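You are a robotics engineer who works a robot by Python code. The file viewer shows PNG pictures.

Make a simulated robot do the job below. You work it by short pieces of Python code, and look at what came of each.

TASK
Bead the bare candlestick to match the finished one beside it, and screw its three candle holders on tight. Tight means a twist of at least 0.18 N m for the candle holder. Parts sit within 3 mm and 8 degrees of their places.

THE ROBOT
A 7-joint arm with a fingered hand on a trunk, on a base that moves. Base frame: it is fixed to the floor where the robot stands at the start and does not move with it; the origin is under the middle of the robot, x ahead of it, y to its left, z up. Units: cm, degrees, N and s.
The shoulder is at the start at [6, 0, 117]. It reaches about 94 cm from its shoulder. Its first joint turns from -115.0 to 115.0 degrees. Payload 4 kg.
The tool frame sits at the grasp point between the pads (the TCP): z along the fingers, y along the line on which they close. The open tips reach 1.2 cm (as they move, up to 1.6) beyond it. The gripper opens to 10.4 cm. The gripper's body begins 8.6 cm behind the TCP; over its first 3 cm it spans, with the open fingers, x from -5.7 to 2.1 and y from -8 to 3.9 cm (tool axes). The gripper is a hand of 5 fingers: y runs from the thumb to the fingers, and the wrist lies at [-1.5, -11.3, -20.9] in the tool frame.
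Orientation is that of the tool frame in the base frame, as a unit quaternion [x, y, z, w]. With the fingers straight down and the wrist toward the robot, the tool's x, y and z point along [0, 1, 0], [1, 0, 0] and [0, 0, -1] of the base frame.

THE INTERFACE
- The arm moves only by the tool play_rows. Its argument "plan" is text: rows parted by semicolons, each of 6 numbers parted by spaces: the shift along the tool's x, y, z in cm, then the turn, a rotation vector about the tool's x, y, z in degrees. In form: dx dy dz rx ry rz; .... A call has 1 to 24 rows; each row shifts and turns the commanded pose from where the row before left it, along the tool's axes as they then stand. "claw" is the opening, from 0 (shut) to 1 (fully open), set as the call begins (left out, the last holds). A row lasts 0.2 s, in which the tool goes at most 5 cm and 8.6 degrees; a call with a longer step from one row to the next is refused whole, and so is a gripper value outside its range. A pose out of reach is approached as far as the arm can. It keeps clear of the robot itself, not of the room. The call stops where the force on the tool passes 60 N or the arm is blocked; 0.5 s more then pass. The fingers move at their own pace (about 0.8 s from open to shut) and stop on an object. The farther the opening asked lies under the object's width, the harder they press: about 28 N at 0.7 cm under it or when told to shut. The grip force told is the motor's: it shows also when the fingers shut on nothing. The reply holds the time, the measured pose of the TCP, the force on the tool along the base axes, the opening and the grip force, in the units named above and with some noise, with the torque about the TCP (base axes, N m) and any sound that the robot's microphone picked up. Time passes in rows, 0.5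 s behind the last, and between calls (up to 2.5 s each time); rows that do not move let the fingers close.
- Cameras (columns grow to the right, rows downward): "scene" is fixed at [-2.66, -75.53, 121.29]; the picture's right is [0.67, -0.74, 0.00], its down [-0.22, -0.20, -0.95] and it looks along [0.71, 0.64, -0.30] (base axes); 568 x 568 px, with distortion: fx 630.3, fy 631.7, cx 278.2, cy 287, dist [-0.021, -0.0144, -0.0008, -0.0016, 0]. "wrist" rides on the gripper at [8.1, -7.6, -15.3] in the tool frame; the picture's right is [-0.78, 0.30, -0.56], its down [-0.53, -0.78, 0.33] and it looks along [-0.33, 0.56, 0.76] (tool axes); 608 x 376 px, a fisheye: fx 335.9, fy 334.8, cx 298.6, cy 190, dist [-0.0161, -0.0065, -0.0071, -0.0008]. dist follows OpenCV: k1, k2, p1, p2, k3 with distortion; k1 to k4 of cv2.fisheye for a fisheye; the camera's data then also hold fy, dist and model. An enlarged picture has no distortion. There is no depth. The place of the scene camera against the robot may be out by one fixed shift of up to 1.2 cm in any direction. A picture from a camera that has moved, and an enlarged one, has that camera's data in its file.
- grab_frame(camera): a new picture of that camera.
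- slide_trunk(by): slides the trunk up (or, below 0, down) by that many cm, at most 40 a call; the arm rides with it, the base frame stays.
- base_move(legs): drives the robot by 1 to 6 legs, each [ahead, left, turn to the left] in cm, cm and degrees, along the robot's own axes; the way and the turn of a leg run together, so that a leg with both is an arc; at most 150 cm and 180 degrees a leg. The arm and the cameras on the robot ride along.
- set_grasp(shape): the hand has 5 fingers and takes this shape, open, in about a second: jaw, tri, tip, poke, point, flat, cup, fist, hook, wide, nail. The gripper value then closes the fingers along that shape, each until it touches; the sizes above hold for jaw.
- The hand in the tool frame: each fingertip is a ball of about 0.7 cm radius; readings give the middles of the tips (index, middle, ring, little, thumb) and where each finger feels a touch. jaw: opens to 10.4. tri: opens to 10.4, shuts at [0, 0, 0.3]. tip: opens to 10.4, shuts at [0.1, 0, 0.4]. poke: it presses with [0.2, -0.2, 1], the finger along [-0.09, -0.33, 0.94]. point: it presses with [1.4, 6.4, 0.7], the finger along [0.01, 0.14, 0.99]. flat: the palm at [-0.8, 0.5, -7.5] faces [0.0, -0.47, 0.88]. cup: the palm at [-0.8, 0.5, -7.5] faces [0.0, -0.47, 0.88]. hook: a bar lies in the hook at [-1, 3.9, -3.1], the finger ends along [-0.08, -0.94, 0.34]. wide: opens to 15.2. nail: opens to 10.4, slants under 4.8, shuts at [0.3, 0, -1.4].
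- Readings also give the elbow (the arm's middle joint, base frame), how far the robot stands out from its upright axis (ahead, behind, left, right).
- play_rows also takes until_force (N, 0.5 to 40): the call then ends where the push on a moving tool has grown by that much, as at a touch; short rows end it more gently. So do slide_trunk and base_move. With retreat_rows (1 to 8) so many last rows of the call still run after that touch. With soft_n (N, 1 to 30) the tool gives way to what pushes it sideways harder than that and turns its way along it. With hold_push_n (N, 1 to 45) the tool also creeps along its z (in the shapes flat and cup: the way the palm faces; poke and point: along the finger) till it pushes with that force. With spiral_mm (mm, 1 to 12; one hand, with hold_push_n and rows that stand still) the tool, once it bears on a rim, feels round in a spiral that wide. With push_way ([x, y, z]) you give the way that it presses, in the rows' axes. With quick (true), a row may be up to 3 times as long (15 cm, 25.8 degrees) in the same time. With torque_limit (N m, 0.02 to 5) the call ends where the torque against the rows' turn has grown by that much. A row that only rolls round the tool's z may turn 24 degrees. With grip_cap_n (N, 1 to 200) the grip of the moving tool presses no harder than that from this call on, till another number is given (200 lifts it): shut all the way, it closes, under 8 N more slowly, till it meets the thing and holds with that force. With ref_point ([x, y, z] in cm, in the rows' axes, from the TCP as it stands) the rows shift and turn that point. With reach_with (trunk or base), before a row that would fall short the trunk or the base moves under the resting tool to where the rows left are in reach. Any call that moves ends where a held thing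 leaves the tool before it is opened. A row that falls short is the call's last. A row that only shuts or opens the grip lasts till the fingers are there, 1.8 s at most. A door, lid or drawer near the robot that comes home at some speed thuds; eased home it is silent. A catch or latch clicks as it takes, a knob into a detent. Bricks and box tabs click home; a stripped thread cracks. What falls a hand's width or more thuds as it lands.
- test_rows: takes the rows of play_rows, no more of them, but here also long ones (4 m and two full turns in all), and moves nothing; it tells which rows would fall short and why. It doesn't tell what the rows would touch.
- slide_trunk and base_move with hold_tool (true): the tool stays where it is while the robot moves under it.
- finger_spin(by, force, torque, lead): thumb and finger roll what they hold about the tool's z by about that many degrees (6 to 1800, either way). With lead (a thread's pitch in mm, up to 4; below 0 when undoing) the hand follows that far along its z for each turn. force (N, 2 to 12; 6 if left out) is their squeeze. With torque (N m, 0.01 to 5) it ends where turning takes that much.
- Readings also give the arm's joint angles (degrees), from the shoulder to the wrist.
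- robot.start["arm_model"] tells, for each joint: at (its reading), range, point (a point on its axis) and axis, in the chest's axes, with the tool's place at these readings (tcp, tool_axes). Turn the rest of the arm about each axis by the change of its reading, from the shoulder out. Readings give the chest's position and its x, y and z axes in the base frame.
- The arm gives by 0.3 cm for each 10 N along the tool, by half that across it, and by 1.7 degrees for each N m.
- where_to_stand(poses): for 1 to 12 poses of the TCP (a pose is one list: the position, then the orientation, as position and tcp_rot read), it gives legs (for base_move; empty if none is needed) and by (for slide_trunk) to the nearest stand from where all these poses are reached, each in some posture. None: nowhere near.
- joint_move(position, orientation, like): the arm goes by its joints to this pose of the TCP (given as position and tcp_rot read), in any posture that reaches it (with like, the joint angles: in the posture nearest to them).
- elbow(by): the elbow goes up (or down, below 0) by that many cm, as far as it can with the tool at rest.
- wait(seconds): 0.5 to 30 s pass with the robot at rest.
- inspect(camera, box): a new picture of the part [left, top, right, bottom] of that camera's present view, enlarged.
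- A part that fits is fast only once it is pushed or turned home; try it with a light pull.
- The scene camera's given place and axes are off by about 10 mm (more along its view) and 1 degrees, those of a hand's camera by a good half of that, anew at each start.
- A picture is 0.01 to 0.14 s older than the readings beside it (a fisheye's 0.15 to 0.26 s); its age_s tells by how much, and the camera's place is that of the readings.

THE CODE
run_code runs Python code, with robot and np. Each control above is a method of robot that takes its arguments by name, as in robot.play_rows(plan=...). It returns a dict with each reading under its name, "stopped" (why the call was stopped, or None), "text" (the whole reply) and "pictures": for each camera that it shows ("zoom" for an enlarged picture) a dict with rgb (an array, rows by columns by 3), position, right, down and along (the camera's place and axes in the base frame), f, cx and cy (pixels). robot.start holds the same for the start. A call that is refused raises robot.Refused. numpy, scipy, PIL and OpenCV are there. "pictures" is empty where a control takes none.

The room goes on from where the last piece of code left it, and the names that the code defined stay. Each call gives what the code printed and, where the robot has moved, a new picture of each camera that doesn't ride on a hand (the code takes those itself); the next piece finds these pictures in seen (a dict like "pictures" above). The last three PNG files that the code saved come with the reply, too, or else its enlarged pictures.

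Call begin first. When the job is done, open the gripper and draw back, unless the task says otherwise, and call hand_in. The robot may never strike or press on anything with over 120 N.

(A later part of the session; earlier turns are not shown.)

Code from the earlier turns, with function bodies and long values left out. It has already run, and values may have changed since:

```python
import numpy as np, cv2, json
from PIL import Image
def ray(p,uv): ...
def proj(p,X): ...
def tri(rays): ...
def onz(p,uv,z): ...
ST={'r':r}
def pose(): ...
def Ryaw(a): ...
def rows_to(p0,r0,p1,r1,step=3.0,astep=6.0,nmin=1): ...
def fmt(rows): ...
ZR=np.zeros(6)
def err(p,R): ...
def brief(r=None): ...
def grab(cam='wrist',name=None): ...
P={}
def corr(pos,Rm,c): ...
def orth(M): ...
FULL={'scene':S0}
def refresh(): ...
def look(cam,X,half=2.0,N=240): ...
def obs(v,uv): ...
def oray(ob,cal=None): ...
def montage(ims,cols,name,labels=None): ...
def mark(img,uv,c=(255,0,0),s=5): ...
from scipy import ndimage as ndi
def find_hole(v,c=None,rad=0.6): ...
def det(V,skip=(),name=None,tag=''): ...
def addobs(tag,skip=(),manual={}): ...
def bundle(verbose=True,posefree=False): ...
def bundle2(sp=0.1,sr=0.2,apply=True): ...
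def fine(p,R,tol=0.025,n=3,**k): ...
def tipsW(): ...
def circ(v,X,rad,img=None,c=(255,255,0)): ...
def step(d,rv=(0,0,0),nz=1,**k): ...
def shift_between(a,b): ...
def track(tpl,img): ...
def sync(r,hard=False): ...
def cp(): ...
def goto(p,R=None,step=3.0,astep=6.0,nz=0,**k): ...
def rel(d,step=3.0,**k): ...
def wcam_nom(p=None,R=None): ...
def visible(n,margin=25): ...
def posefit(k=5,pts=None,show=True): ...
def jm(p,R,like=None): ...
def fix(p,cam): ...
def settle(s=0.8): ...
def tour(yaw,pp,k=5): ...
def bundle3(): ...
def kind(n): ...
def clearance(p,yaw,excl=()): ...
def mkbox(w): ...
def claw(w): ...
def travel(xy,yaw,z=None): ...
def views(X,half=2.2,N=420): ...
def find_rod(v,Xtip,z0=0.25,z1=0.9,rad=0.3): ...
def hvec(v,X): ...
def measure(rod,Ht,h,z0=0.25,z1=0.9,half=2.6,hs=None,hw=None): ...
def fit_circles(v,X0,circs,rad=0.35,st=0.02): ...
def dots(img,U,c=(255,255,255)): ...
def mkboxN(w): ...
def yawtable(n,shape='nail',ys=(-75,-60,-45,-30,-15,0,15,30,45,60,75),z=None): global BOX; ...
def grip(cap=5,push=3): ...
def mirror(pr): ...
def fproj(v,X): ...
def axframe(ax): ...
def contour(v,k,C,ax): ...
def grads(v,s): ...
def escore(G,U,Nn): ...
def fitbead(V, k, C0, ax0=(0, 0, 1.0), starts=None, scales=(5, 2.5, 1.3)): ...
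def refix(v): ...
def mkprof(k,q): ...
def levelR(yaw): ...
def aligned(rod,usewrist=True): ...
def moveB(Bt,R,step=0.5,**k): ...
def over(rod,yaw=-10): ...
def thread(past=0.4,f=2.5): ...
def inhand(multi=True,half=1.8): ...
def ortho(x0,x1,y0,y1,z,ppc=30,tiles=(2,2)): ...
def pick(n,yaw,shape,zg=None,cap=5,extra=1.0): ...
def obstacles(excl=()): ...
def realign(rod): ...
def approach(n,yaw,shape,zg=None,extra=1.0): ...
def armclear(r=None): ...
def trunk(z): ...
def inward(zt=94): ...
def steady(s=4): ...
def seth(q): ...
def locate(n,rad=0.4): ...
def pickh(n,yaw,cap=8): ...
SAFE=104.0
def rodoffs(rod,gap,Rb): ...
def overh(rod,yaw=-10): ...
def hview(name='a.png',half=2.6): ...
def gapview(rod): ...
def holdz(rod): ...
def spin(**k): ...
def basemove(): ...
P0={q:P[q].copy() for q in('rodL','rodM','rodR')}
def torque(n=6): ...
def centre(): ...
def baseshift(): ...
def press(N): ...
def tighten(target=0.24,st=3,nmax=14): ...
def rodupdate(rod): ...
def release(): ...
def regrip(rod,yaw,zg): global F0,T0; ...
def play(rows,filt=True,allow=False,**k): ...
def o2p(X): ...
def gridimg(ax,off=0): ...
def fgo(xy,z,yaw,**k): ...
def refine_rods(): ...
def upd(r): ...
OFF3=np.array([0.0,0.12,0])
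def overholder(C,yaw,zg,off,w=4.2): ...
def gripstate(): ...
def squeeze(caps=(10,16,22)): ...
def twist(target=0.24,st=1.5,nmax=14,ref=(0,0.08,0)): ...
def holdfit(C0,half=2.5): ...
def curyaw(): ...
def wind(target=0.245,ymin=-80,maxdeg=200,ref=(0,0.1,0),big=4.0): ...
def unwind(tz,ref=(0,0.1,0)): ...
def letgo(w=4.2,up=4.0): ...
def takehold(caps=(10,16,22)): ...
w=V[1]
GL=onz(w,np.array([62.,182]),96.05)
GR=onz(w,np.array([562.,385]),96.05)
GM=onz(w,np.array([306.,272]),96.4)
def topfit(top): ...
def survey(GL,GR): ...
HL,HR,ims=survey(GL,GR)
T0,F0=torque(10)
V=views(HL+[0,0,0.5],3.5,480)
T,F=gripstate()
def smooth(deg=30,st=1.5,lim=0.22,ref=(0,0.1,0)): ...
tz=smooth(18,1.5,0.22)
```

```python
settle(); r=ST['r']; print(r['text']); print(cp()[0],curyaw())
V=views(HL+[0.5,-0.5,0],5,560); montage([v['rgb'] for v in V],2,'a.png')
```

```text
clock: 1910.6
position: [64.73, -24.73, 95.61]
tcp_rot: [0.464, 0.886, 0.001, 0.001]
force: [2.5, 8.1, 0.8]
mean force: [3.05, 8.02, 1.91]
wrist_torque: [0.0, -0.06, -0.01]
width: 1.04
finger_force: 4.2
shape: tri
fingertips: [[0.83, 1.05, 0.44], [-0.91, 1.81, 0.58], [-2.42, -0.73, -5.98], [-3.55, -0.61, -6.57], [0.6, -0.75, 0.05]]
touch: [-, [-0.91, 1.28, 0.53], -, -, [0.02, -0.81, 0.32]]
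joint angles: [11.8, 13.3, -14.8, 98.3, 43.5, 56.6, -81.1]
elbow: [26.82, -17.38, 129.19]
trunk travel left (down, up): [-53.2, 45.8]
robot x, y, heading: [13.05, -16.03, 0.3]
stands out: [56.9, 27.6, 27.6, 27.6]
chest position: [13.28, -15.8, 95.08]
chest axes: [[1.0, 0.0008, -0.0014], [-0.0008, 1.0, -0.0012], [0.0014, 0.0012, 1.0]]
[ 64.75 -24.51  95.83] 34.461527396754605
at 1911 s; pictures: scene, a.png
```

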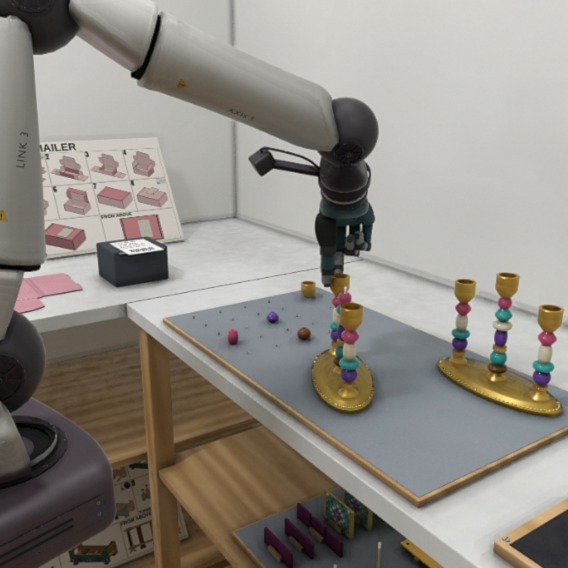

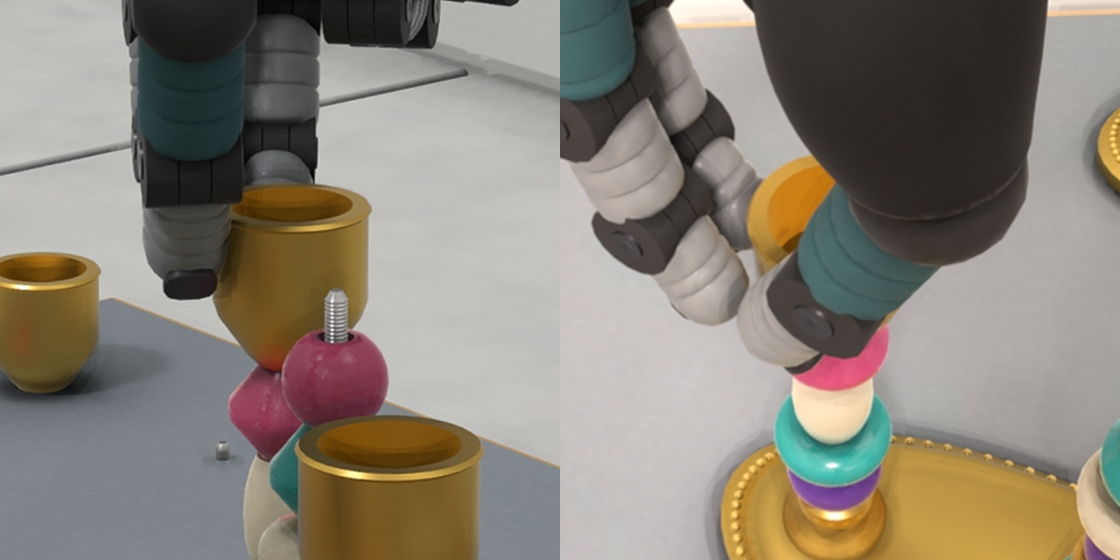

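```python
def yieldoff(n=16,st=0.1,tol=0.8):
    for i in range(n):
        T,F=torque(2); dF=F-F0; print(i,np.round(dF,1),ST['r'].get('touch'))
        if np.linalg.norm(dF[:2])<tol: return True
        rel(np.r_[st*dF[:2]/np.linalg.norm(dF[:2]),0],filt=False,allow=True)
    return False
ok=yieldoff()
settle(); print(ST['r']['fingertips'])
V=views(HL+[0.5,-0.5,0],5,560); montage([v['rgb'] for v in V],2,'a.png')
```

```text
0 [2.8 7.5 1.4] [None, [-0.87, 1.31, 0.52], None, None, [0.05, -0.63, 0.26]]
1 [1.6 5.7 1.4] [None, [-0.97, 1.14, 0.62], None, None, [0.05, -0.64, 0.83]]
2 [1.  5.5 1.6] [None, [-1.0, 1.18, 0.51], None, None, [0.0, -0.78, 0.76]]
3 [2.3 4.4 0.4] [None, [-0.94, 1.26, 0.46], None, None, [0.04, -0.68, 0.82]]
4 [ 1.7  3.2 -0. ] [None, [-0.86, 1.15, 0.49], None, None, [0.07, -0.7, 0.83]]
STOP/RESYNC: None 0.6
5 [0.1 2.5 1.5] [None, [-0.88, 1.05, 0.55], None, None, [-0.05, -0.71, 0.82]]
6 [1.2 2.4 1.2] [None, [-0.98, 1.07, 0.49], None, None, [-0.2, -0.99, 0.54]]
7 [0.7 3.3 0.2] [None, [-1.11, 1.04, 0.46], None, None, [-0.19, -0.85, 0.83]]
8 [ 0.9  2.9 -0.1] [None, [-1.08, 0.85, 0.56], None, None, [-0.28, -0.91, 0.23]]
9 [-0.1  2.7 -0.4] [None, [-1.21, 0.77, 0.33], None, None, [-0.43, -0.84, 0.56]]
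10 [ 0.   1.9 -0.7] [None, [-1.3, 0.8, 0.41], None, None, [-0.33, -1.05, 0.17]]
11 [-0.1  1.7 -0.1] [None, [-1.1, 0.66, 0.42], None, None, [-0.38, -1.03, 0.18]]
12 [-0.1  0.3  0.1] None
[[0.81, 1.13, 0.41], [-0.8, 1.11, 0.37], [-2.54, -0.57, -5.66], [-3.53, -0.72, -6.33], [-0.02, -1.05, 0.25]]
at 1933 s; pictures: scene, a.png
```

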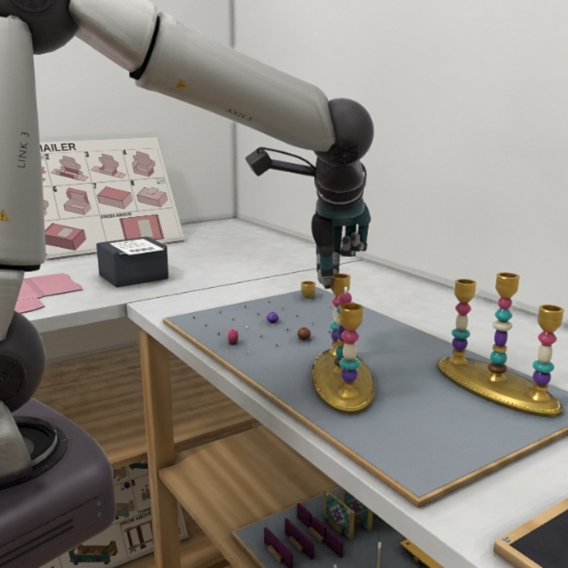

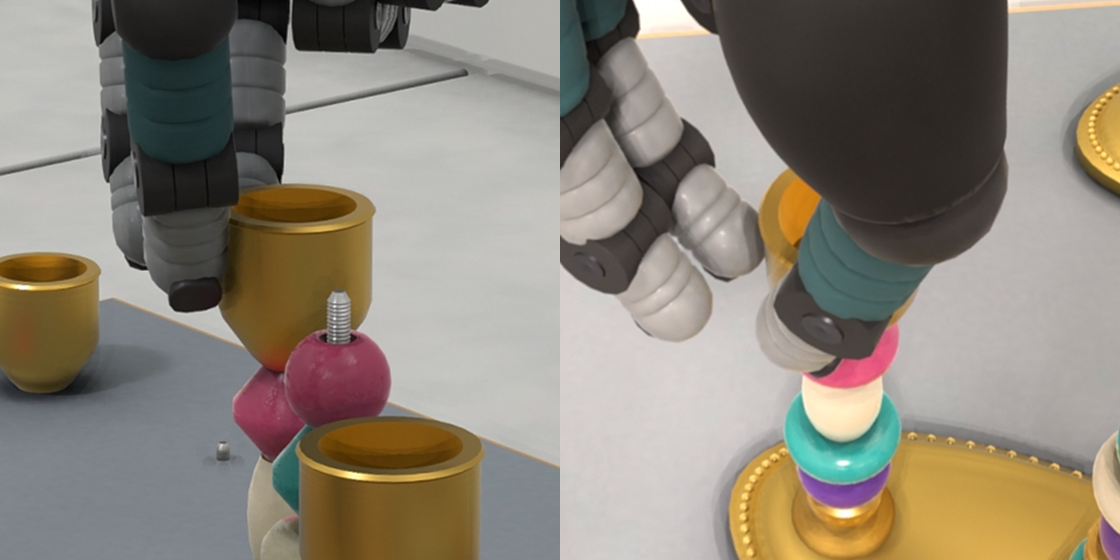

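```python
rel(cp()[1].apply([0.8,0.1,0]),step=0.2,filt=False,allow=True); T,F=torque(2); print(F-F0,ST['r'].get('touch'))
rel([0,0,3.5],step=0.4,until_force=3,filt=False,allow=True); T,F=torque(2); print(F-F0,ST['r'].get('touch'),cp()[0])
goto([*cp()[0][:2],SAFE],step=1.5,filt=False); play([ZR]*5,claw=claw(4.2),filt=False)
goto([60,-36,SAFE],Ryaw(0),filt=False); jm([60,-36,SAFE],Ryaw(0)); settle()
def coarse(G,rad=1.6):
    v=look('wrist',G,3.6,360); uv,sc,U=fit_circles(v,G,[(1.11,0),(1.40,0)],rad,0.06); return onz(v,uv,G[2])
GL=coarse(np.r_[HL[:2]+[0.5,-0.5],96.05]); GR=coarse(np.r_[HR[:2],96.05]); print(GL,GR)
HL,HR,ims=survey(GL,GR); montage(ims,4,'a.png')
```

```text
EXTRA {'stopped in row 5': 'the held thing left the tool; the commanded pose is now the measured one'}
STOP/RESYNC: stopped in row 5: the held thing left the tool; the commanded pose is now the measured one 0.38
[ 0.017  0.063 -0.147] None
[-0.043  0.008 -0.042] None [ 64.72 -23.47  98.93]
[ 65.234 -25.862  96.05 ] [ 55.564 -34.741  96.05 ]
top [ 65.234 -25.862  96.05 ] 12.2 fit [ 65.272 -25.853  94.533] tilt [ 0.023 -0.093] 4.02
top [ 55.573 -34.713  96.05 ] 10.9 fit [ 55.56  -34.72   94.603] tilt [0.126 0.129] 3.95
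centre [ 60.416 -30.286  94.568] spacing 13.150686169899116 angle 42.39692739246324
at 1945 s; pictures: scene, a.png
```

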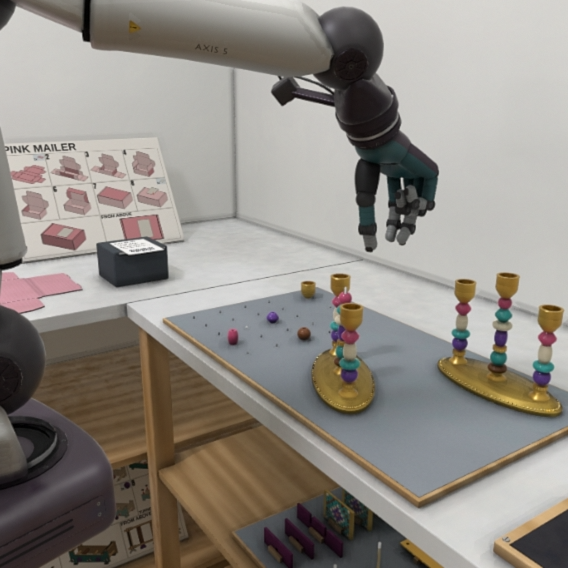

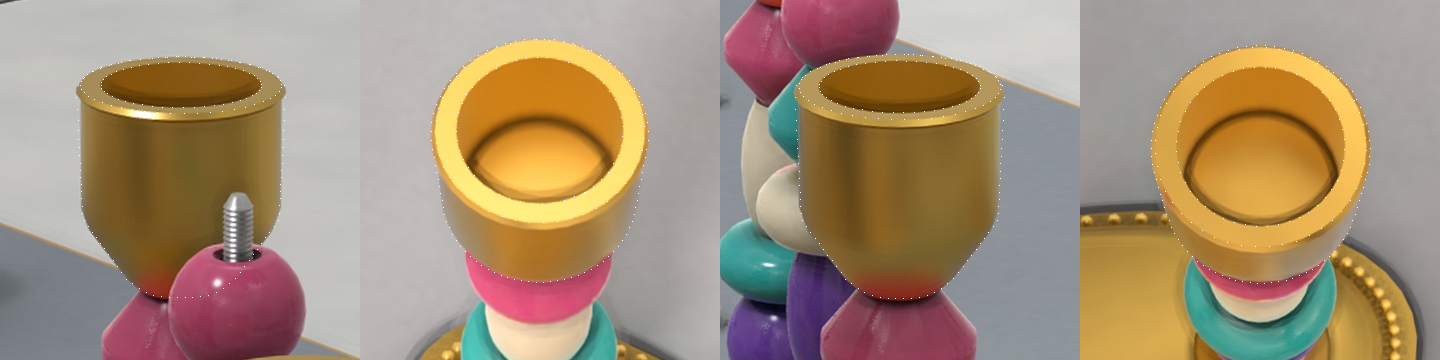

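```python
def refineM(G):
    X=np.r_[G[:2],P0['rodM'][2]]; V=views(X,1.0,240)
    uv,sc,U=fit_circles(V[1],X,[(0.085,0),(0.19,-0.18)],0.25,0.01); X=onz(V[1],uv,X[2])
    dr,s2=find_rod(V[0],X,0.2,0.55,0.15); print('rodM',X,'score %.1f scene side %.3f (%d)'%(sc,dr,s2)); X=X+hvec(V[0],X)*dr*0.5
    return X,[mark(V[0]['rgb'],proj(V[0],X),(255,0,0),3),dots(V[1]['rgb'],U,(255,0,0))]
P['rodM'],imsM=refineM((HL+HR)/2); P['rodL'][:2]=HL[:2]; P['rodR'][:2]=HR[:2]
goto([72,-16,SAFE],Ryaw(0),filt=False); trunk(103); print(ST['r']['joint angles'])
yawtable('hold1','tip',z=85.25)
pickh('hold1',-15); montage(imsM,2,'c.png')
```

```text
rodM [ 60.436 -30.294  96.397] score 10.8 scene side -0.020 (119)
[-6.4, 14.3, -10.4, 95.8, 7.7, 33.3, -7.8]
hold1 tip -75:5.4 pin| -60:4.4 pin| -45:3.7 pin| -30:3.7 pin| -15:3.6 pin| 0:3.9 pin| 15:4.0 pin| 30:4.2 pin| 45:4.9 pin| 60:6.0 pin| 75:7.0 pin|
hold1 hover offset [0.007 0.03  0.   ] score 10.6 [-26.2, 49.5, -21.2, 71.7, -5.4, 28.6, 36.0]
  low offset [0.1   0.025] score 11.6
  low offset [0.076 0.028]
{'clock': 1970.7, 'position': [85.29, -3.76, 85.26], 'tcp_rot': [0.794, 0.607, -0.001, 0.0], 'force': [0.6, 0.1, 0.0], 'mean force': [-0.33, -0.1, 0.02], 'wrist_torque': [0.0, 0.03, 0.01], 'width': 2.54, 'finger_force': 8.3} tips [0.03, 1.99, 0.41] [-0.01, -1.71, 0.33] {'touch': [[0.12, 1.53, 0.33], None, None, None, [0.12, -1.26, 0.32]]}
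{'clock': 1972.8, 'position': [85.5, -3.65, 86.89], 'tcp_rot': [0.794, 0.607, -0.001, 0.0], 'force': [0.3, 0.3, -0.5], 'mean force': [0.27, -0.2, -0.49], 'wrist_torque': [-0.03, 0.01, 0.0], 'width': 2.6, 'finger_force': 8.4} tips [0.03, 1.99, 0.41] [0.08, -1.82, 0.34] {'touch': [[0.06, 1.47, 0.3], None, None, None, [0.22, -1.22, 0.29]]}
  in hand centre [0.182 0.123 0.789] axis(tool) deg [-0.251  0.87 ] world tilt [ 0.775 -0.467] score 3.80
at 1973 s; pictures: scene, a.png, b.png, c.png
```

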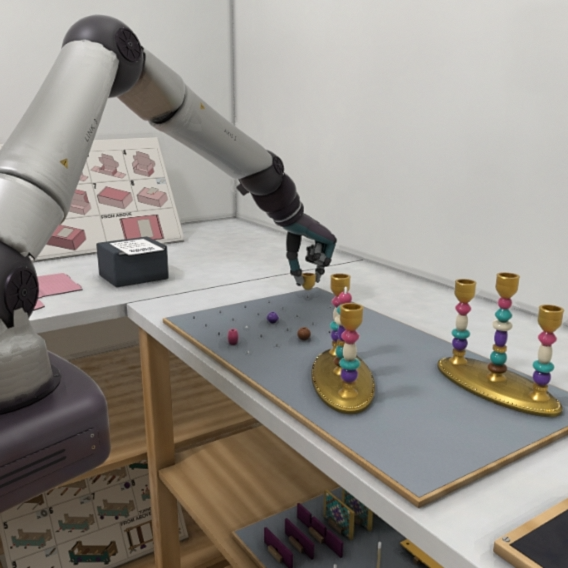

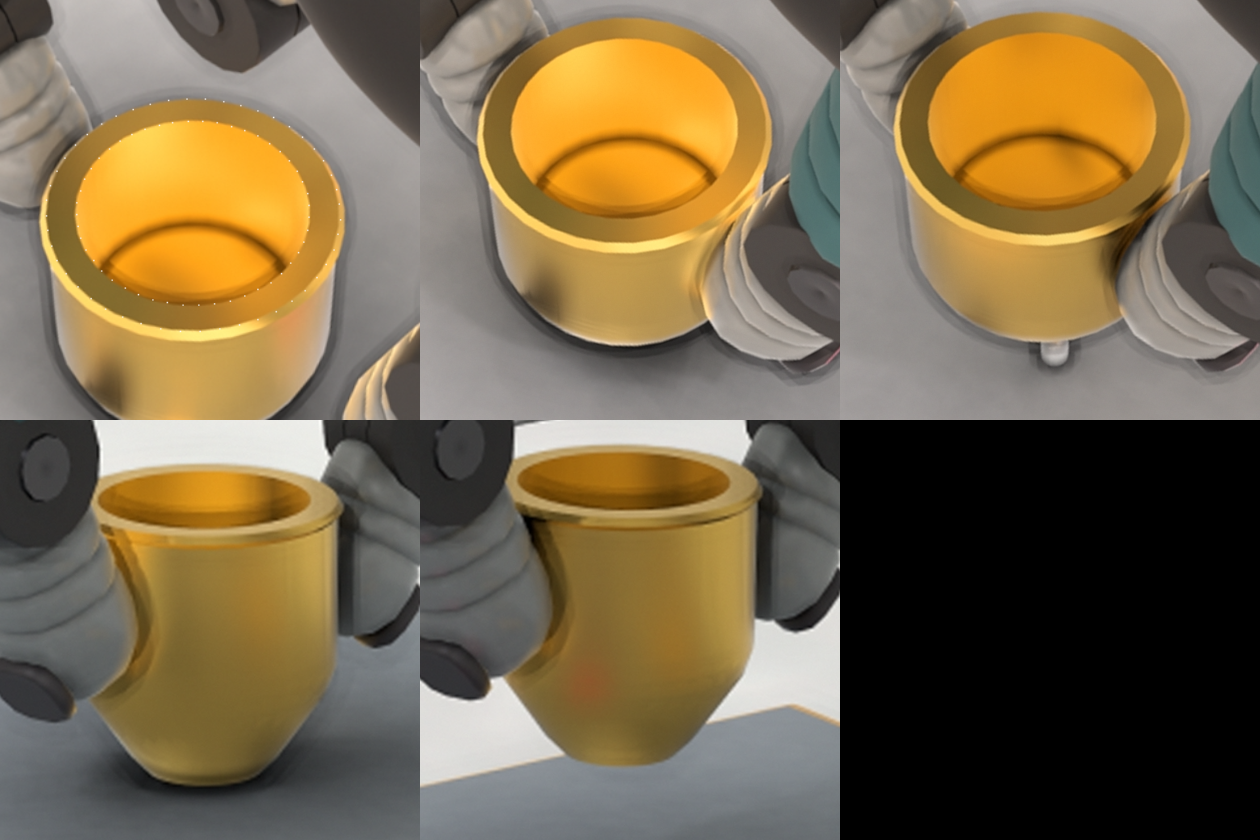

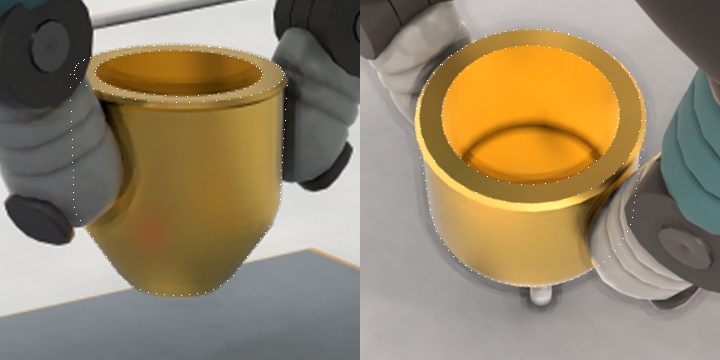

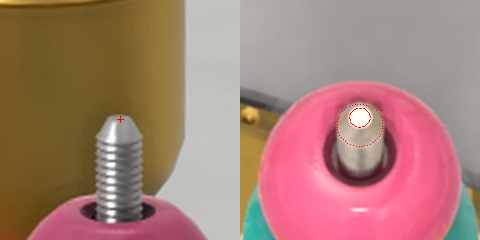

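```python
inward(96)
e=overh('rodM',5); print(e); brief()
```

```text
[-2.4, 9.5, -15.5, 90.5, 5.2, 43.5, -4.7]
[10.5, 1.0, -19.8, 105.5, 30.0, 45.2, -51.3] 2.55
  in hand centre [0.238 0.085 0.739] axis(tool) deg [0.077 0.844] world tilt [-0.054  0.325] score 3.01
  gap 2.05 rod offs [(-0.015, 120), (-0.115, 120)] xy err [-0.127 -0.034]
  in hand centre [0.215 0.109 0.777] axis(tool) deg [0.054 0.657] world tilt [-0.238  0.285] score 3.10
  gap 0.86 rod offs [(-0.015, 120), (-0.03, 112)] xy err [0.102 0.031]
  in hand centre [0.2   0.131 0.814] axis(tool) deg [0.122 0.613] world tilt [-0.288  0.349] score 3.12
  gap 0.83 rod offs [(-0.015, 120), (0.04, 92)] xy err [0.115 0.036]
  in hand centre [0.218 0.11  0.783] axis(tool) deg [0.075 0.782] world tilt [-0.115  0.318] score 3.12
  gap 0.86 rod offs [(-0.015, 120), (-0.01, 69)] xy err [-0.034 -0.002]
0.03452193905360576
{'clock': 1990.3, 'position': [60.23, -30.61, 99.53], 'tcp_rot': [0.675, 0.738, 0.002, 0.006], 'force': [-0.1, 0.7, -0.6], 'mean force': [-0.08, 0.19, -0.47], 'wrist_torque': [0.0, 0.0, 0.01], 'width': 2.55, 'finger_force': 7.8} tips [0.0, 1.93, 0.32] [0.06, -1.74, 0.3] {'touch': [[0.18, 1.47, 0.27], None, None, None, [0.16, -1.36, 0.3]]}
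at 1990 s; pictures: scene, b.png
```

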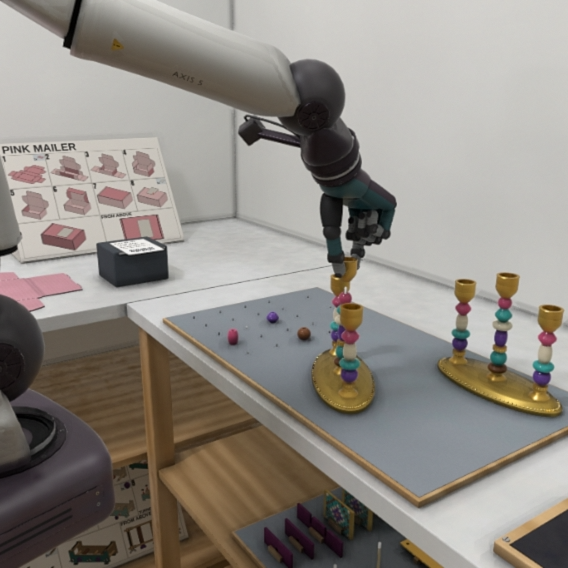

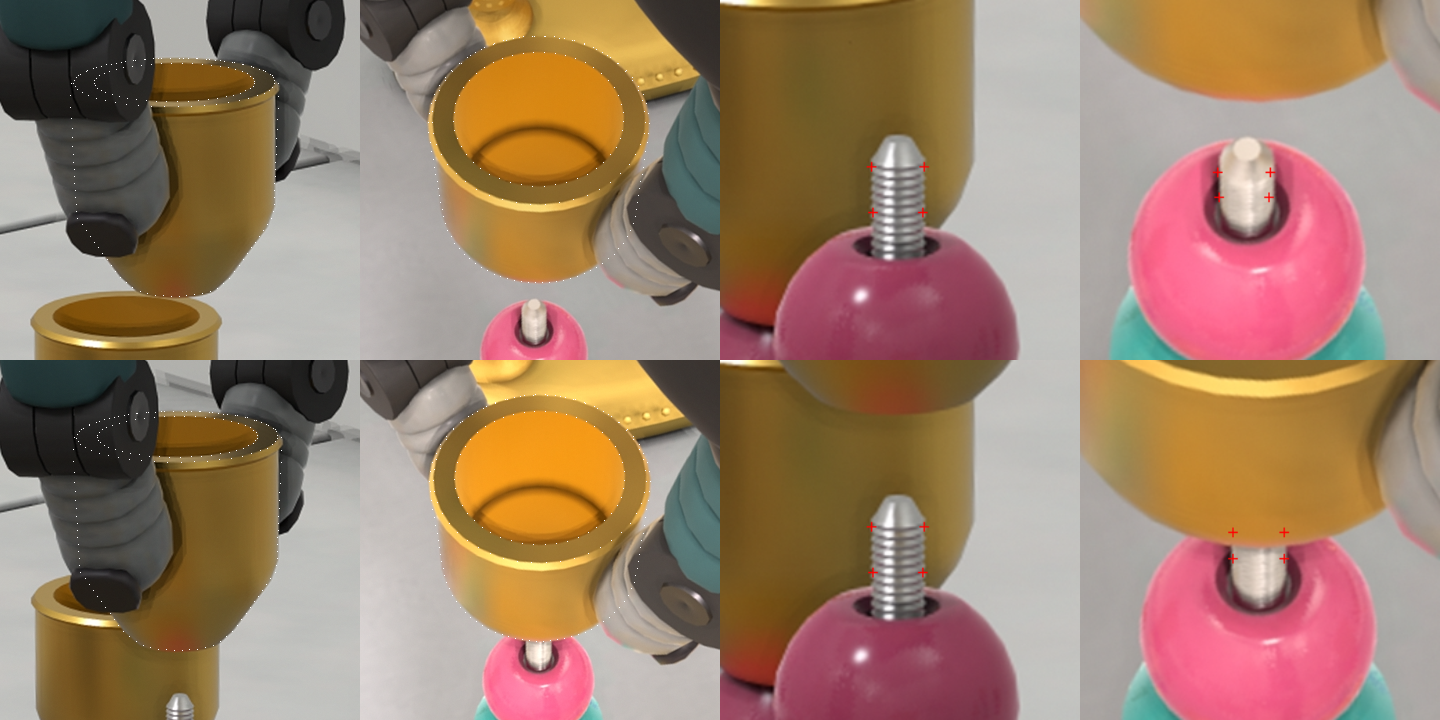

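```python
e,gap,B,ims=aligned('rodM')
if np.linalg.norm(e)>0.05: 
    rel(np.r_[-0.5*e,0],filt=False); settle(); e,gap,B,ims=aligned('rodM')
T0,F0=torque(5); print('F0',F0)
z0=cp()[0][2]
rel([0,0,-(gap-0.2)],step=0.2,filt=False,until_force=2); settle()
for i in range(12):
    rel([0,0,-0.08],filt=False); T,F=torque(2); g=gap-(z0-cp()[0][2]); print('gap %.2f'%g,'F',F-F0,'z',ST['r']['position'][2])
    if (F-F0)[2]>1.2 or np.linalg.norm((F-F0)[:2])>1.5: break
settle(); V=views(P['rodM']+[0,0,0.6],2.5,420); montage([v['rgb'] for v in V],2,'a.png')
```

```text
in hand centre [0.218 0.109 0.781] axis(tool) deg [0.141 0.761] world tilt [-0.143  0.381] score 3.09
  gap 0.86 rod offs [(-0.015, 120), (-0.01, 70)] xy err [-0.035 -0.004]
F0 [-0.084 -0.124 -0.604]
gap 0.12 F [-0.196  0.014  0.479] z 98.76
gap 0.04 F [ 0.204 -0.141  0.369] z 98.76
gap -0.04 F [-0.081  0.184 -0.206] z 98.68
gap -0.12 F [-0.056  0.154  0.419] z 98.64
gap -0.20 F [0.154 0.359 0.559] z 98.54
gap -0.28 F [ 0.129  0.544 -0.036] z 98.49
gap -0.36 F [-0.061  0.439  0.269] z 98.29
gap -0.44 F [0.099 0.344 0.139] z 98.18
gap -0.52 F [ 0.259  0.679 -0.791] z 97.99
gap -0.60 F [-0.071  1.514  0.694] z 97.95
at 2010 s; pictures: scene, a.png
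```

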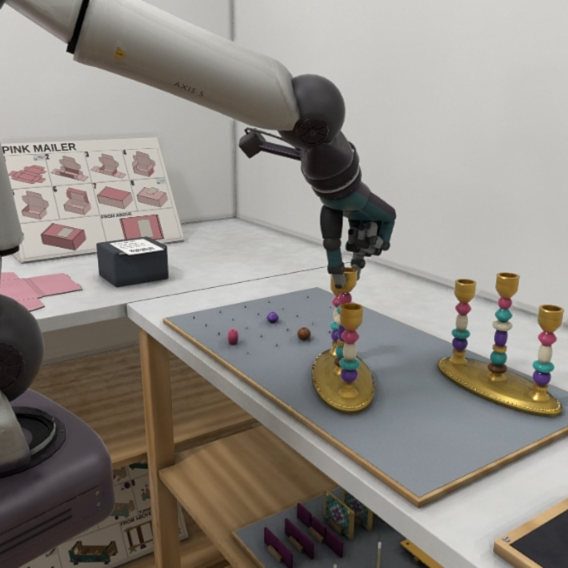

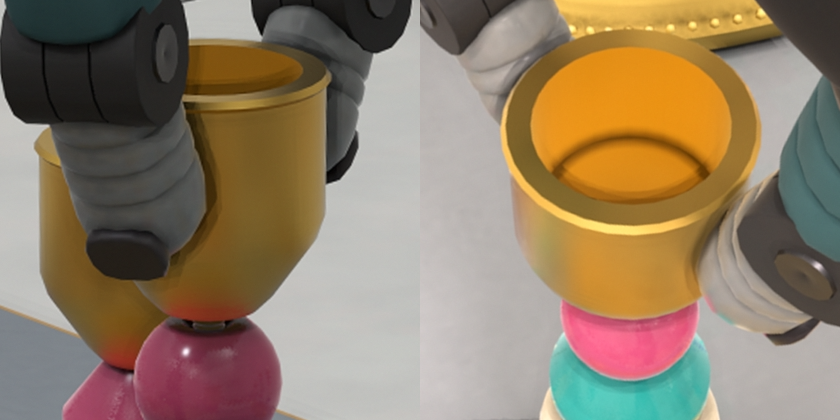

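```python
rel([0,0.04,0.03],filt=False); T,F=torque(3); print(F-F0)
r=spin(by=360,lead=0.7,torque=0.1); print(r['stopped'])
settle(); V,res=holdfit(P['rodM']+[0,0,1.45-0.6]); print(res[:3], 'rel tool',cp()[1].inv().apply(res[0]-cp()[0]))
V=views(P['rodM']+[0,0,0.6],2.5,420); montage([v['rgb'] for v in V],2,'a.png')
```

```text
[-0.076  1.171  0.521]
{'stopped': None, 'clock': 2030.7, 'position': [60.29, -30.46, 97.96], 'force': [0.5, -0.9, -0.2], 'wrist_torque': [-0.02, -0.02, 0.0], 'width': 3.2, 'finger_force': 0.1, 'fingers rolled': 358.0, 'strokes': 9}
None
(array([ 60.402, -30.273,  97.059]), array([-0.002,  0.002,  1.   ]), np.float64(3.2797778744266686)) rel tool [0.182 0.118 0.902]
at 2032 s; pictures: scene, a.png
```

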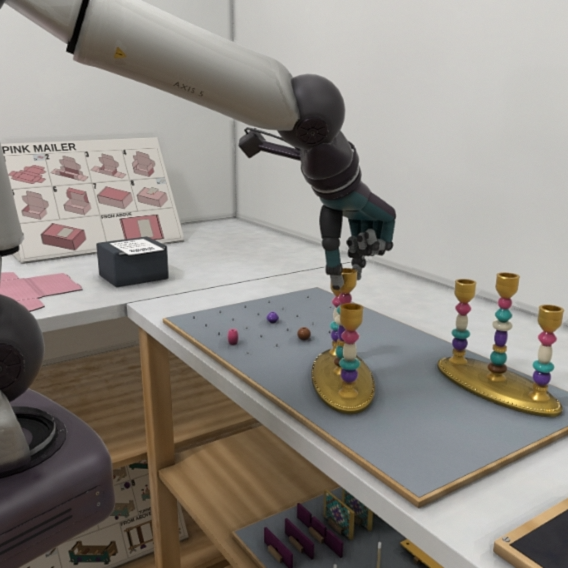

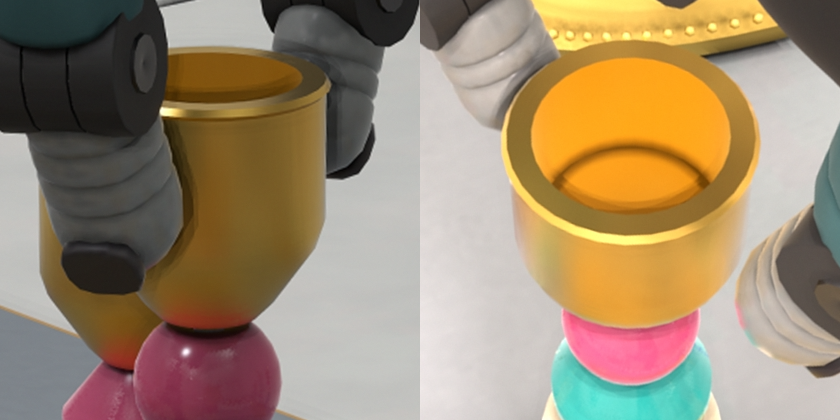

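```python
C=res[0]; R=Ryaw(5); T=C-R.apply([0.05,0.08,0]); T[2]=C[2]+0.78
goto(T,R,step=0.1,astep=1,filt=False); settle()
V,res=holdfit(C); print(res[:3], 'rel tool',R.inv().apply(res[0]-cp()[0]))
r=spin(by=720,lead=0.7,torque=0.08); print(r['stopped'])
settle(); V,res=holdfit(C-[0,0,0.1]); print(res[:3], 'rel tool',cp()[1].inv().apply(res[0]-cp()[0])); montage(res[3],2,'a.png')
v=look('wrist',res[0]+[0,0,1.0],1.8,700); 
def enh(im,s=12,g=6):
    L=cv2.cvtColor(im,cv2.COLOR_RGB2GRAY).astype(np.float32); L=cv2.GaussianBlur(L,(0,0),1.2); return np.dstack([np.clip(128+g*(L-cv2.GaussianBlur(L,(0,0),s)),0,255).astype(np.uint8)]*3)
montage([v['rgb'],enh(v['rgb'])],2,'b.png')
```

```text
(array([ 60.442, -30.254,  97.076]), array([0.   , 0.002, 1.   ]), np.float64(3.403461019233627)) rel tool [0.066 0.121 0.763]
{'stopped': 'the twist at the wrist rose to the torque asked for', 'clock': 2069.2, 'position': [60.39, -30.26, 97.81], 'force': [0.5, 0.5, -0.6], 'mean force': [1.16, -0.06, 0.17], 'wrist_torque': [0.01, -0.02, -0.03], 'width': 3.14, 'finger_force': 0.0, 'fingers rolled': 682.0, 'strokes': 17}
the twist at the wrist rose to the torque asked for
(array([ 60.47 , -30.224,  96.978]), array([-0.002,  0.002,  1.   ]), np.float64(3.39778956360733)) rel tool [0.028 0.079 0.833]
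at 2070 s; pictures: scene, a.png, b.png
```

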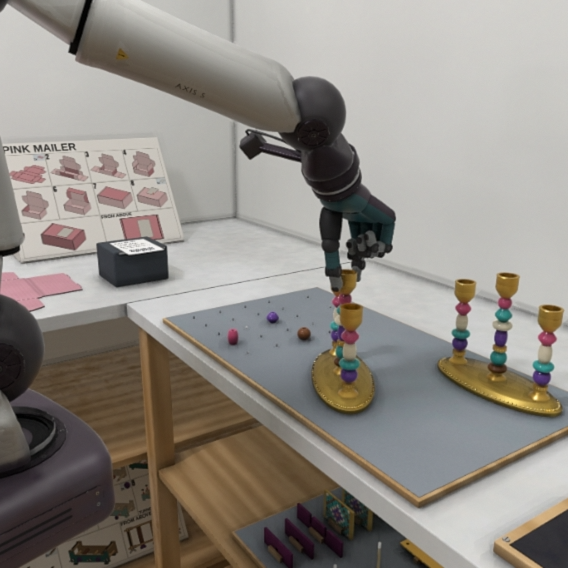

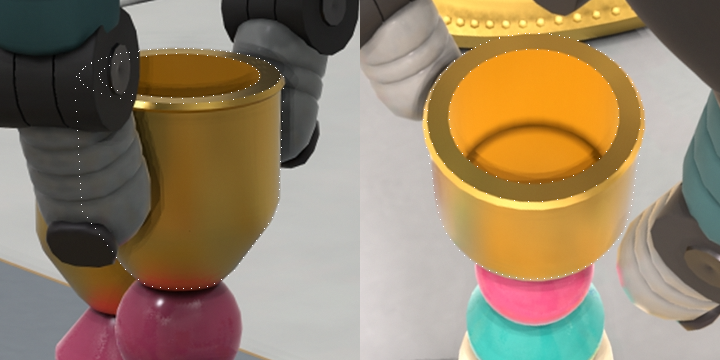

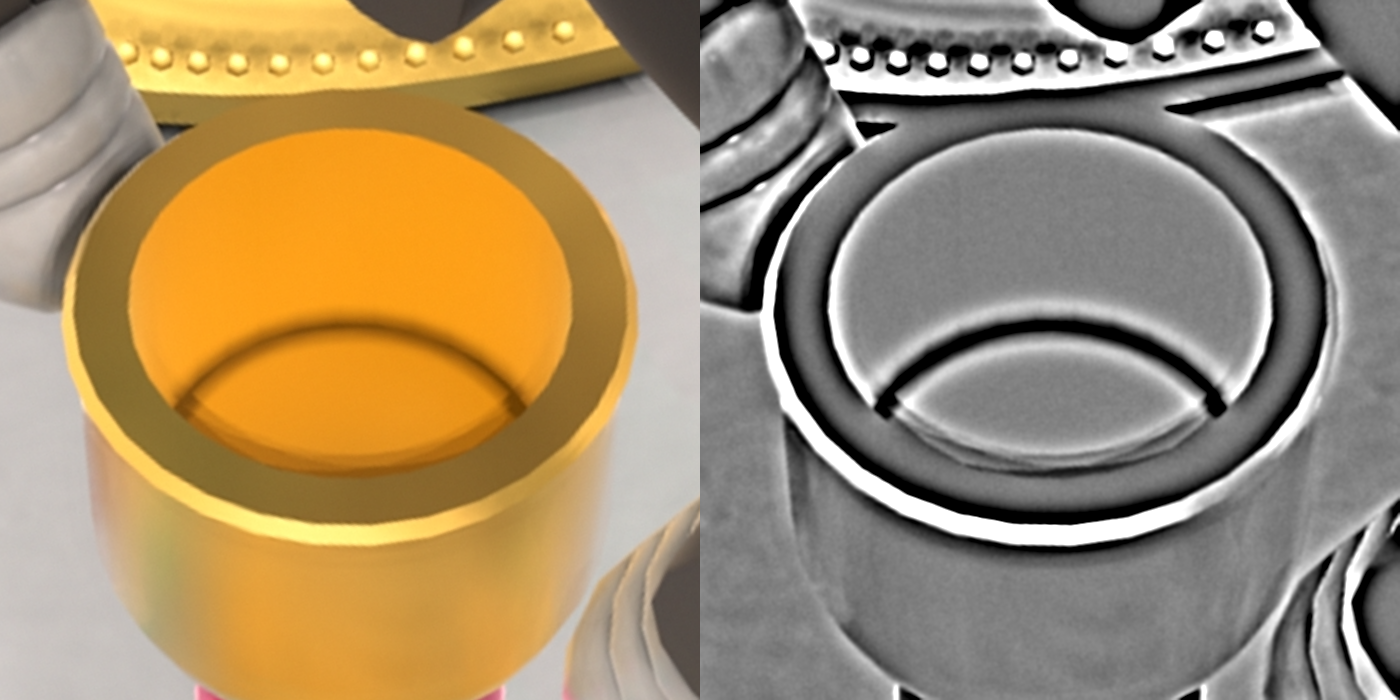

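```python
HM=res[0].copy(); HM[2]=96.98
play([ZR]*3,claw=claw(4.2),filt=False,allow=True)
goto([*cp()[0][:2],101.5],step=0.5,until_force=3,filt=False); goto([*cp()[0][:2],SAFE],step=1.5,filt=False)
upd(robot.set_grasp(shape='tri'))
overholder(HM,55,HM[2]+0.85,OFF3)
T0,F0=torque(10); print(T0,F0)
def facets(C,verbose=False,Ns=None):
    top=C+[0,0,1.45]; v=look('wrist',top,1.8,700); uv,sc,U=fit_circles(v,top,[(1.11,0),(1.40,0)],0.3); X=onz(v,uv,top[2])
    g=cv2.GaussianBlur(v['rgb'].astype(np.float32),(0,0),1.5)
    th=np.linspace(0,2*np.pi,720,endpoint=False); rs=np.arange(1.0,1.22,0.002)
    W=X+np.stack([np.outer(np.cos(th),rs),np.outer(np.sin(th),rs),np.zeros((720,len(rs)))],-1); u=proj(v,W.reshape(-1,3)).reshape(720,len(rs),2).astype(np.float32)
    im=cv2.remap(g,u[...,0],u[...,1],cv2.INTER_LINEAR); d=np.linalg.norm(np.gradient(im,axis=1),axis=2); d=ndi.gaussian_filter(d,(1,2),mode=('wrap','nearest'))
    m=d.max(1,keepdims=True); w=np.clip(d-0.6*m,0,None); r=(w*rs).sum(1)/w.sum(1); wt=np.clip(m[:,0]/np.median(m),0,1)**2
    rr=np.clip(r-ndi.gaussian_filter1d(r,16,mode='wrap'),-0.012,0.012)
    sp={n:(wt*rr*np.exp(-1j*n*th)).sum()/wt.sum() for n in (Ns or range(12,50))}
    if verbose: print(sorted([(round(abs(a)*1e3,2),n) for n,a in sp.items()])[::-1][:5])
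    return sp
settle(); sp=facets(HM,True)
```

```text
wrist check [-0.021 -0.023  0.   ] 10.3 [19.9, 16.7, -18.1, 88.6, 42.6, 80.5, -101.4]
  low offset [-0.001 -0.   ] 10.9
[-0.007 -0.006 -0.007] [0.044 0.    0.115]
[(np.float64(1.22), 32), (np.float64(0.99), 16), (np.float64(0.97), 12), (np.float64(0.95), 15), (np.float64(0.88), 14)]
at 2091 s; pictures: scene, 3403_zoom.png, 3407_zoom.png, 3420_zoom.png
```

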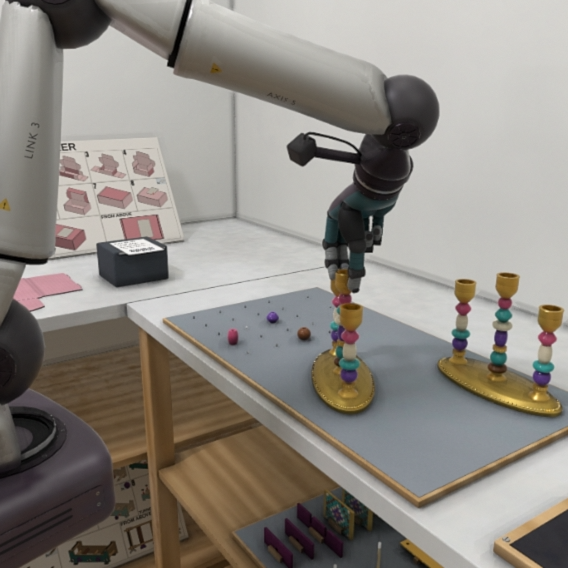

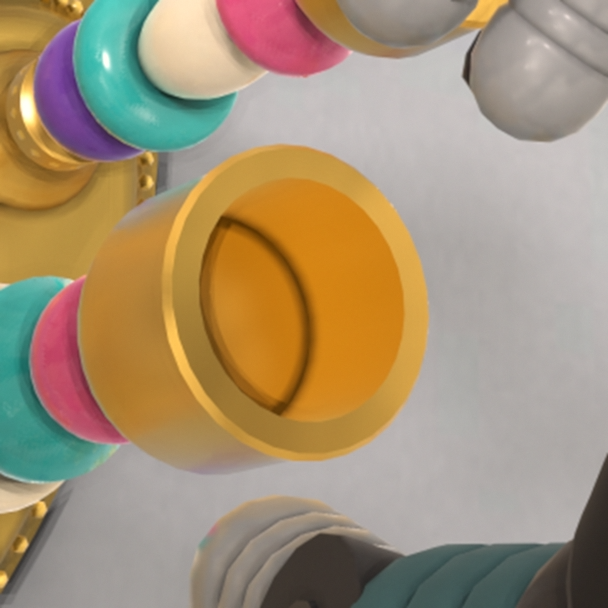

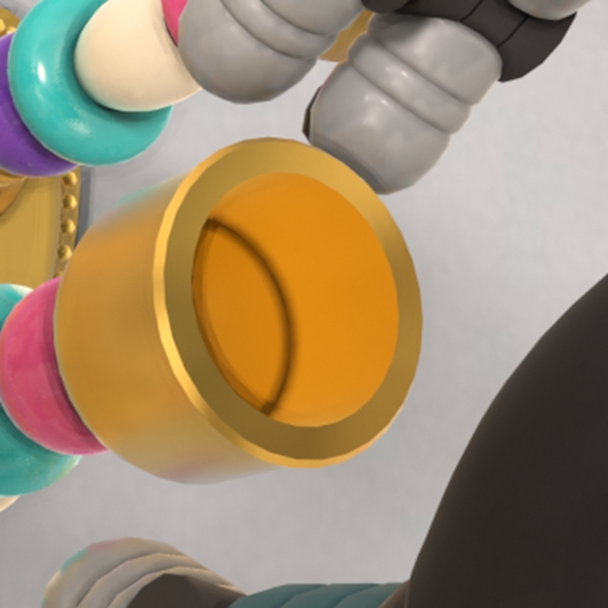

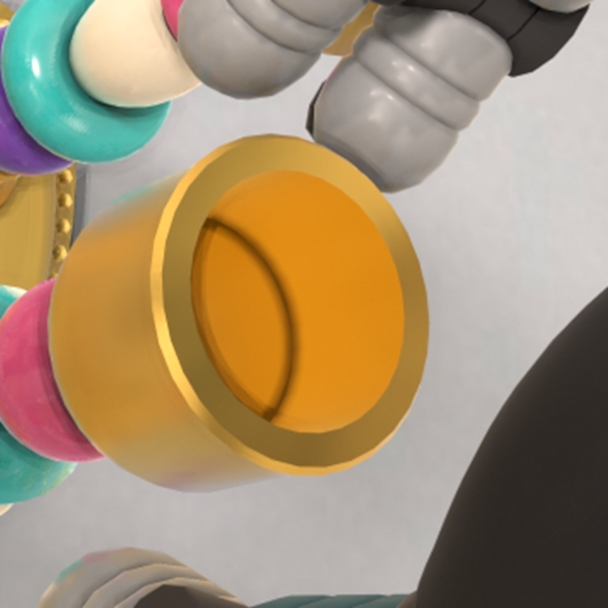

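```python
def grab3(w=1.3,caps=(10,16,22)):
    play([ZR]*9,claw=claw(w),grip_cap_n=4,filt=False); T,F=torque(3); F=F-F0
    if np.linalg.norm(F[:2])>1.0: rel(np.r_[np.clip(0.025*F[:2],-0.08,0.08),0],filt=False)
    for c_ in caps:
        play([ZR]*5,grip_cap_n=c_,claw=claw(w),filt=False); T,F=torque(3); F=F-F0
        if np.linalg.norm(F[:2])>1.0: rel(np.r_[np.clip(0.025*F[:2],-0.08,0.08),0],filt=False)
    gripstate()
def phase(C):
    a=facets(C,Ns=[32])[32]; return -np.degrees(np.angle(a))/32,abs(a)*1e3
def wrapp(d): return (d+5.625)%11.25-5.625
grab3()
settle(); ph,am=phase(HM); print(ph,am); tot=0; ht=0
for i in range(10):
    play([np.r_[0,0,0,0,0,1.5]]*2,filt=False,ref_point=[0,0.1,0]); t1=(ST['r']['wrist_torque']-T0)[2]; tot+=3; settle(0.5); t2=(ST['r']['wrist_torque']-T0)[2]
    p2,am=phase(HM); d=wrapp(ph-p2-1.5)+1.5; ht+=d; ph=p2; dF=ST['r']['mean force']-F0
    print('hand %d holder %.1f (step %.1f, amp %.1f) Tz %.3f %.3f'%(tot,ht,d,am,t1,t2),'F',np.round(dF,1),ST['r']['finger_force'])
    if max(t1,t2)>0.2: break
    if np.linalg.norm(dF[:2])>1.5: rel(np.r_[np.clip(0.02*dF[:2],-0.05,0.05),0],filt=False)
Image.fromarray(FULL['wrist']['rgb']).save('a.png')
```

```text
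T [0.02  0.003 0.02 ] F [ 0.926 -1.197 -0.172] grip 20.4 tips [0.95, 1.54, 0.35] [-0.97, 1.64, 0.44] [-0.03, -1.79, 0.37] touch [[0.63, 1.33, 0.38], [-0.65, 1.24, 0.37], None, None, [0.13, -1.35, 0.22]]
-3.9950548534466663 0.9236537218434644
hand 3 holder 2.2 (step 2.2, amp 1.0) Tz 0.097 0.137 F [ 0.   0.2 -0.1] 21.0
hand 6 holder 3.8 (step 1.6, amp 0.8) Tz 0.107 0.147 F [ 0.3 -0.4 -0.1] 20.3
hand 9 holder 8.0 (step 4.2, amp 0.9) Tz 0.117 0.117 F [ 0.7 -0.6 -0.2] 20.4
hand 12 holder 11.4 (step 3.5, amp 0.9) Tz 0.107 0.137 F [ 0.7 -0.5 -0.3] 20.6
hand 15 holder 13.5 (step 2.0, amp 0.7) Tz 0.137 0.137 F [-0.6 -2.1  0.1] 20.7
hand 18 holder 16.3 (step 2.8, amp 0.9) Tz 0.137 0.117 F [ 0.8 -0.9  0.1] 20.2
hand 21 holder 19.4 (step 3.1, amp 0.9) Tz 0.127 0.107 F [ 1.3 -0.8 -0.1] 20.2
hand 24 holder 22.7 (step 3.3, amp 0.9) Tz 0.137 0.147 F [0.8 0.  0.1] 20.1
hand 27 holder 25.2 (step 2.5, amp 0.9) Tz 0.107 0.117 F [ 0.4 -0.1 -0.4] 20.4
hand 30 holder 27.9 (step 2.7, amp 0.9) Tz 0.167 0.137 F [ 0.   0.8 -0.1] 19.7
at 2120 s; pictures: scene, a.png
```

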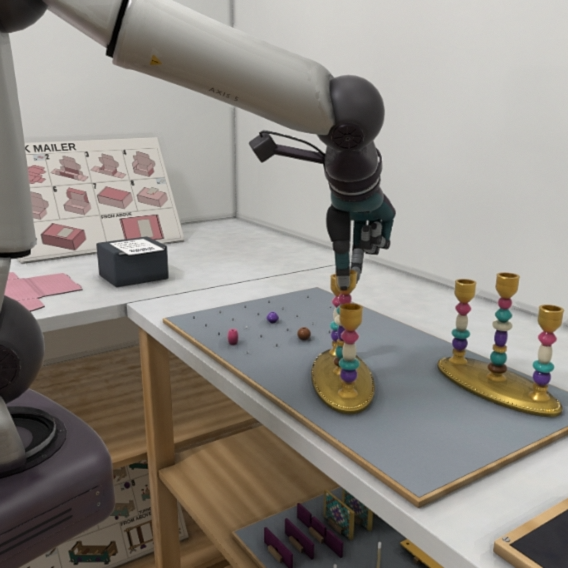

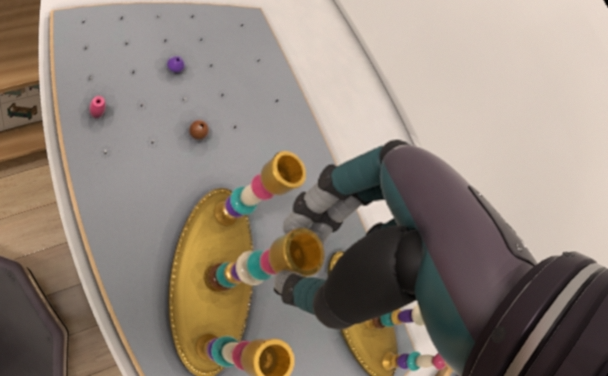

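```python
LOG=[]
def track(n,st=4.0,lim=0.215,C=None):
    global ph,tot,ht
    C=HM if C is None else C; f0=np.array(ST['r']['fingertips'])
    for i in range(n):
        play([np.r_[0,0,0,0,0,st/2]]*2,filt=False,ref_point=[0,0.1,0]); t1=(ST['r']['wrist_torque']-T0)[2]; tot+=st; settle(0.5); t2=(ST['r']['wrist_torque']-T0)[2]
        p2,am=phase(C); d=wrapp(ph-p2-st/2)+st/2; ht+=d; ph=p2; dF=ST['r']['mean force']-F0; dx=(np.array(ST['r']['fingertips'])-f0)[[0,1,4],0]
        print('hand %.0f holder %.1f (step %.1f, amp %.1f) Tz %.3f %.3f'%(tot,ht,d,am,t1,t2),'F',np.round(dF,1),ST['r']['finger_force'],np.round(dx,2)); LOG.append((tot,ht,t1,t2))
        if (t1+t2)/2>lim or np.abs(dx).max()>0.45: return (t1+t2)/2
        if np.linalg.norm(dF[:2])>1.5: rel(np.r_[np.clip(0.02*dF[:2],-0.05,0.05),0],filt=False)
    return (t1+t2)/2
tz=track(17); print(curyaw(),ST['r']['joint angles']); unwind(tz)
Image.fromarray(FULL['wrist']['rgb']).save('a.png')
```

```text
hand 34 holder 32.2 (step 4.2, amp 0.9) Tz 0.157 0.117 F [-0.8 -0.9 -0.2] 20.5 [0.11 0.   0.  ]
hand 38 holder 33.8 (step 1.6, amp 0.9) Tz 0.177 0.147 F [-0.5  0.   0.1] 19.4 [0.2 0.  0. ]
hand 42 holder 36.8 (step 3.0, amp 0.8) Tz 0.187 0.147 F [-0.1 -0.   0.1] 18.8 [ 0.2   0.   -0.02]
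hand 46 holder 39.8 (step 3.0, amp 1.1) Tz 0.157 0.147 F [ 0.1 -0.9  0.1] 18.2 [ 0.22 -0.19  0.09]
hand 50 holder 41.8 (step 2.0, amp 1.0) Tz 0.177 0.127 F [-1.5 -0.  -0.1] 15.9 [ 0.22 -0.11  0.01]
hand 54 holder 46.8 (step 5.0, amp 1.1) Tz 0.127 0.147 F [-2.3  0.  -0.2] 18.6 [ 0.12 -0.25  0.01]
hand 58 holder 50.2 (step 3.4, amp 1.1) Tz 0.157 0.177 F [ 0.2  1.5 -0.5] 18.2 [ 0.12 -0.2  -0.04]
hand 62 holder 54.4 (step 4.1, amp 1.1) Tz 0.187 0.187 F [-1.2  2.7 -0.2] 18.2 [ 0.12 -0.2  -0.04]
hand 66 holder 54.9 (step 0.5, amp 1.1) Tz 0.107 0.147 F [0.2 0.3 0.3] 17.7 [ 0.12 -0.03 -0.1 ]
hand 70 holder 56.3 (step 1.4, amp 0.7) Tz 0.187 0.177 F [-0.3  0.5  0.3] 18.1 [ 0.12 -0.03 -0.11]
hand 74 holder 61.1 (step 4.7, amp 0.8) Tz 0.197 0.157 F [ 1.8 -1.3 -0.1] 17.5 [ 0.12 -0.03 -0.01]
hand 78 holder 65.3 (step 4.3, amp 0.5) Tz 0.187 0.207 F [-0.4 -0.2 -0.4] 16.9 [ 0.12 -0.03  0.11]
hand 82 holder 69.5 (step 4.2, amp 0.8) Tz 0.147 0.177 F [-0.1 -0.2 -0.2] 18.0 [ 0.12 -0.03  0.11]
hand 86 holder 73.1 (step 3.5, amp 0.8) Tz 0.177 0.187 F [-0.6  0.6 -0.2] 17.8 [ 0.12 -0.03  0.11]
hand 90 holder 76.4 (step 3.3, amp 0.8) Tz 0.187 0.197 F [-0.2 -0.5 -0.5] 20.4 [ 0.1  -0.1   0.08]
hand 94 holder 79.9 (step 3.5, amp 1.0) Tz 0.177 0.157 F [-1.8 -1.3  0.1] 18.9 [ 0.12 -0.1   0.09]
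hand 98 holder 83.7 (step 3.8, amp 0.9) Tz 0.217 0.177 F [-0.4  0.6  0.1] 18.6 [ 0.12 -0.1   0.09]
-43.000000000000036 [2.5, 0.2, -11.5, 110.7, -27.1, 39.0, 45.1]
  T [0.007 0.016 0.057] F [-1.184  1.073 -0.328] grip 14.2 tips [0.83, 1.72, 0.43] [-0.93, 1.63, 0.41] [0.07, -1.92, 0.29] touch [[0.67, 1.24, 0.4], [-0.71, 1.22, 0.35], None, None, [0.09, -1.44, 0.32]]
at 2150 s; pictures: scene, a.png
```

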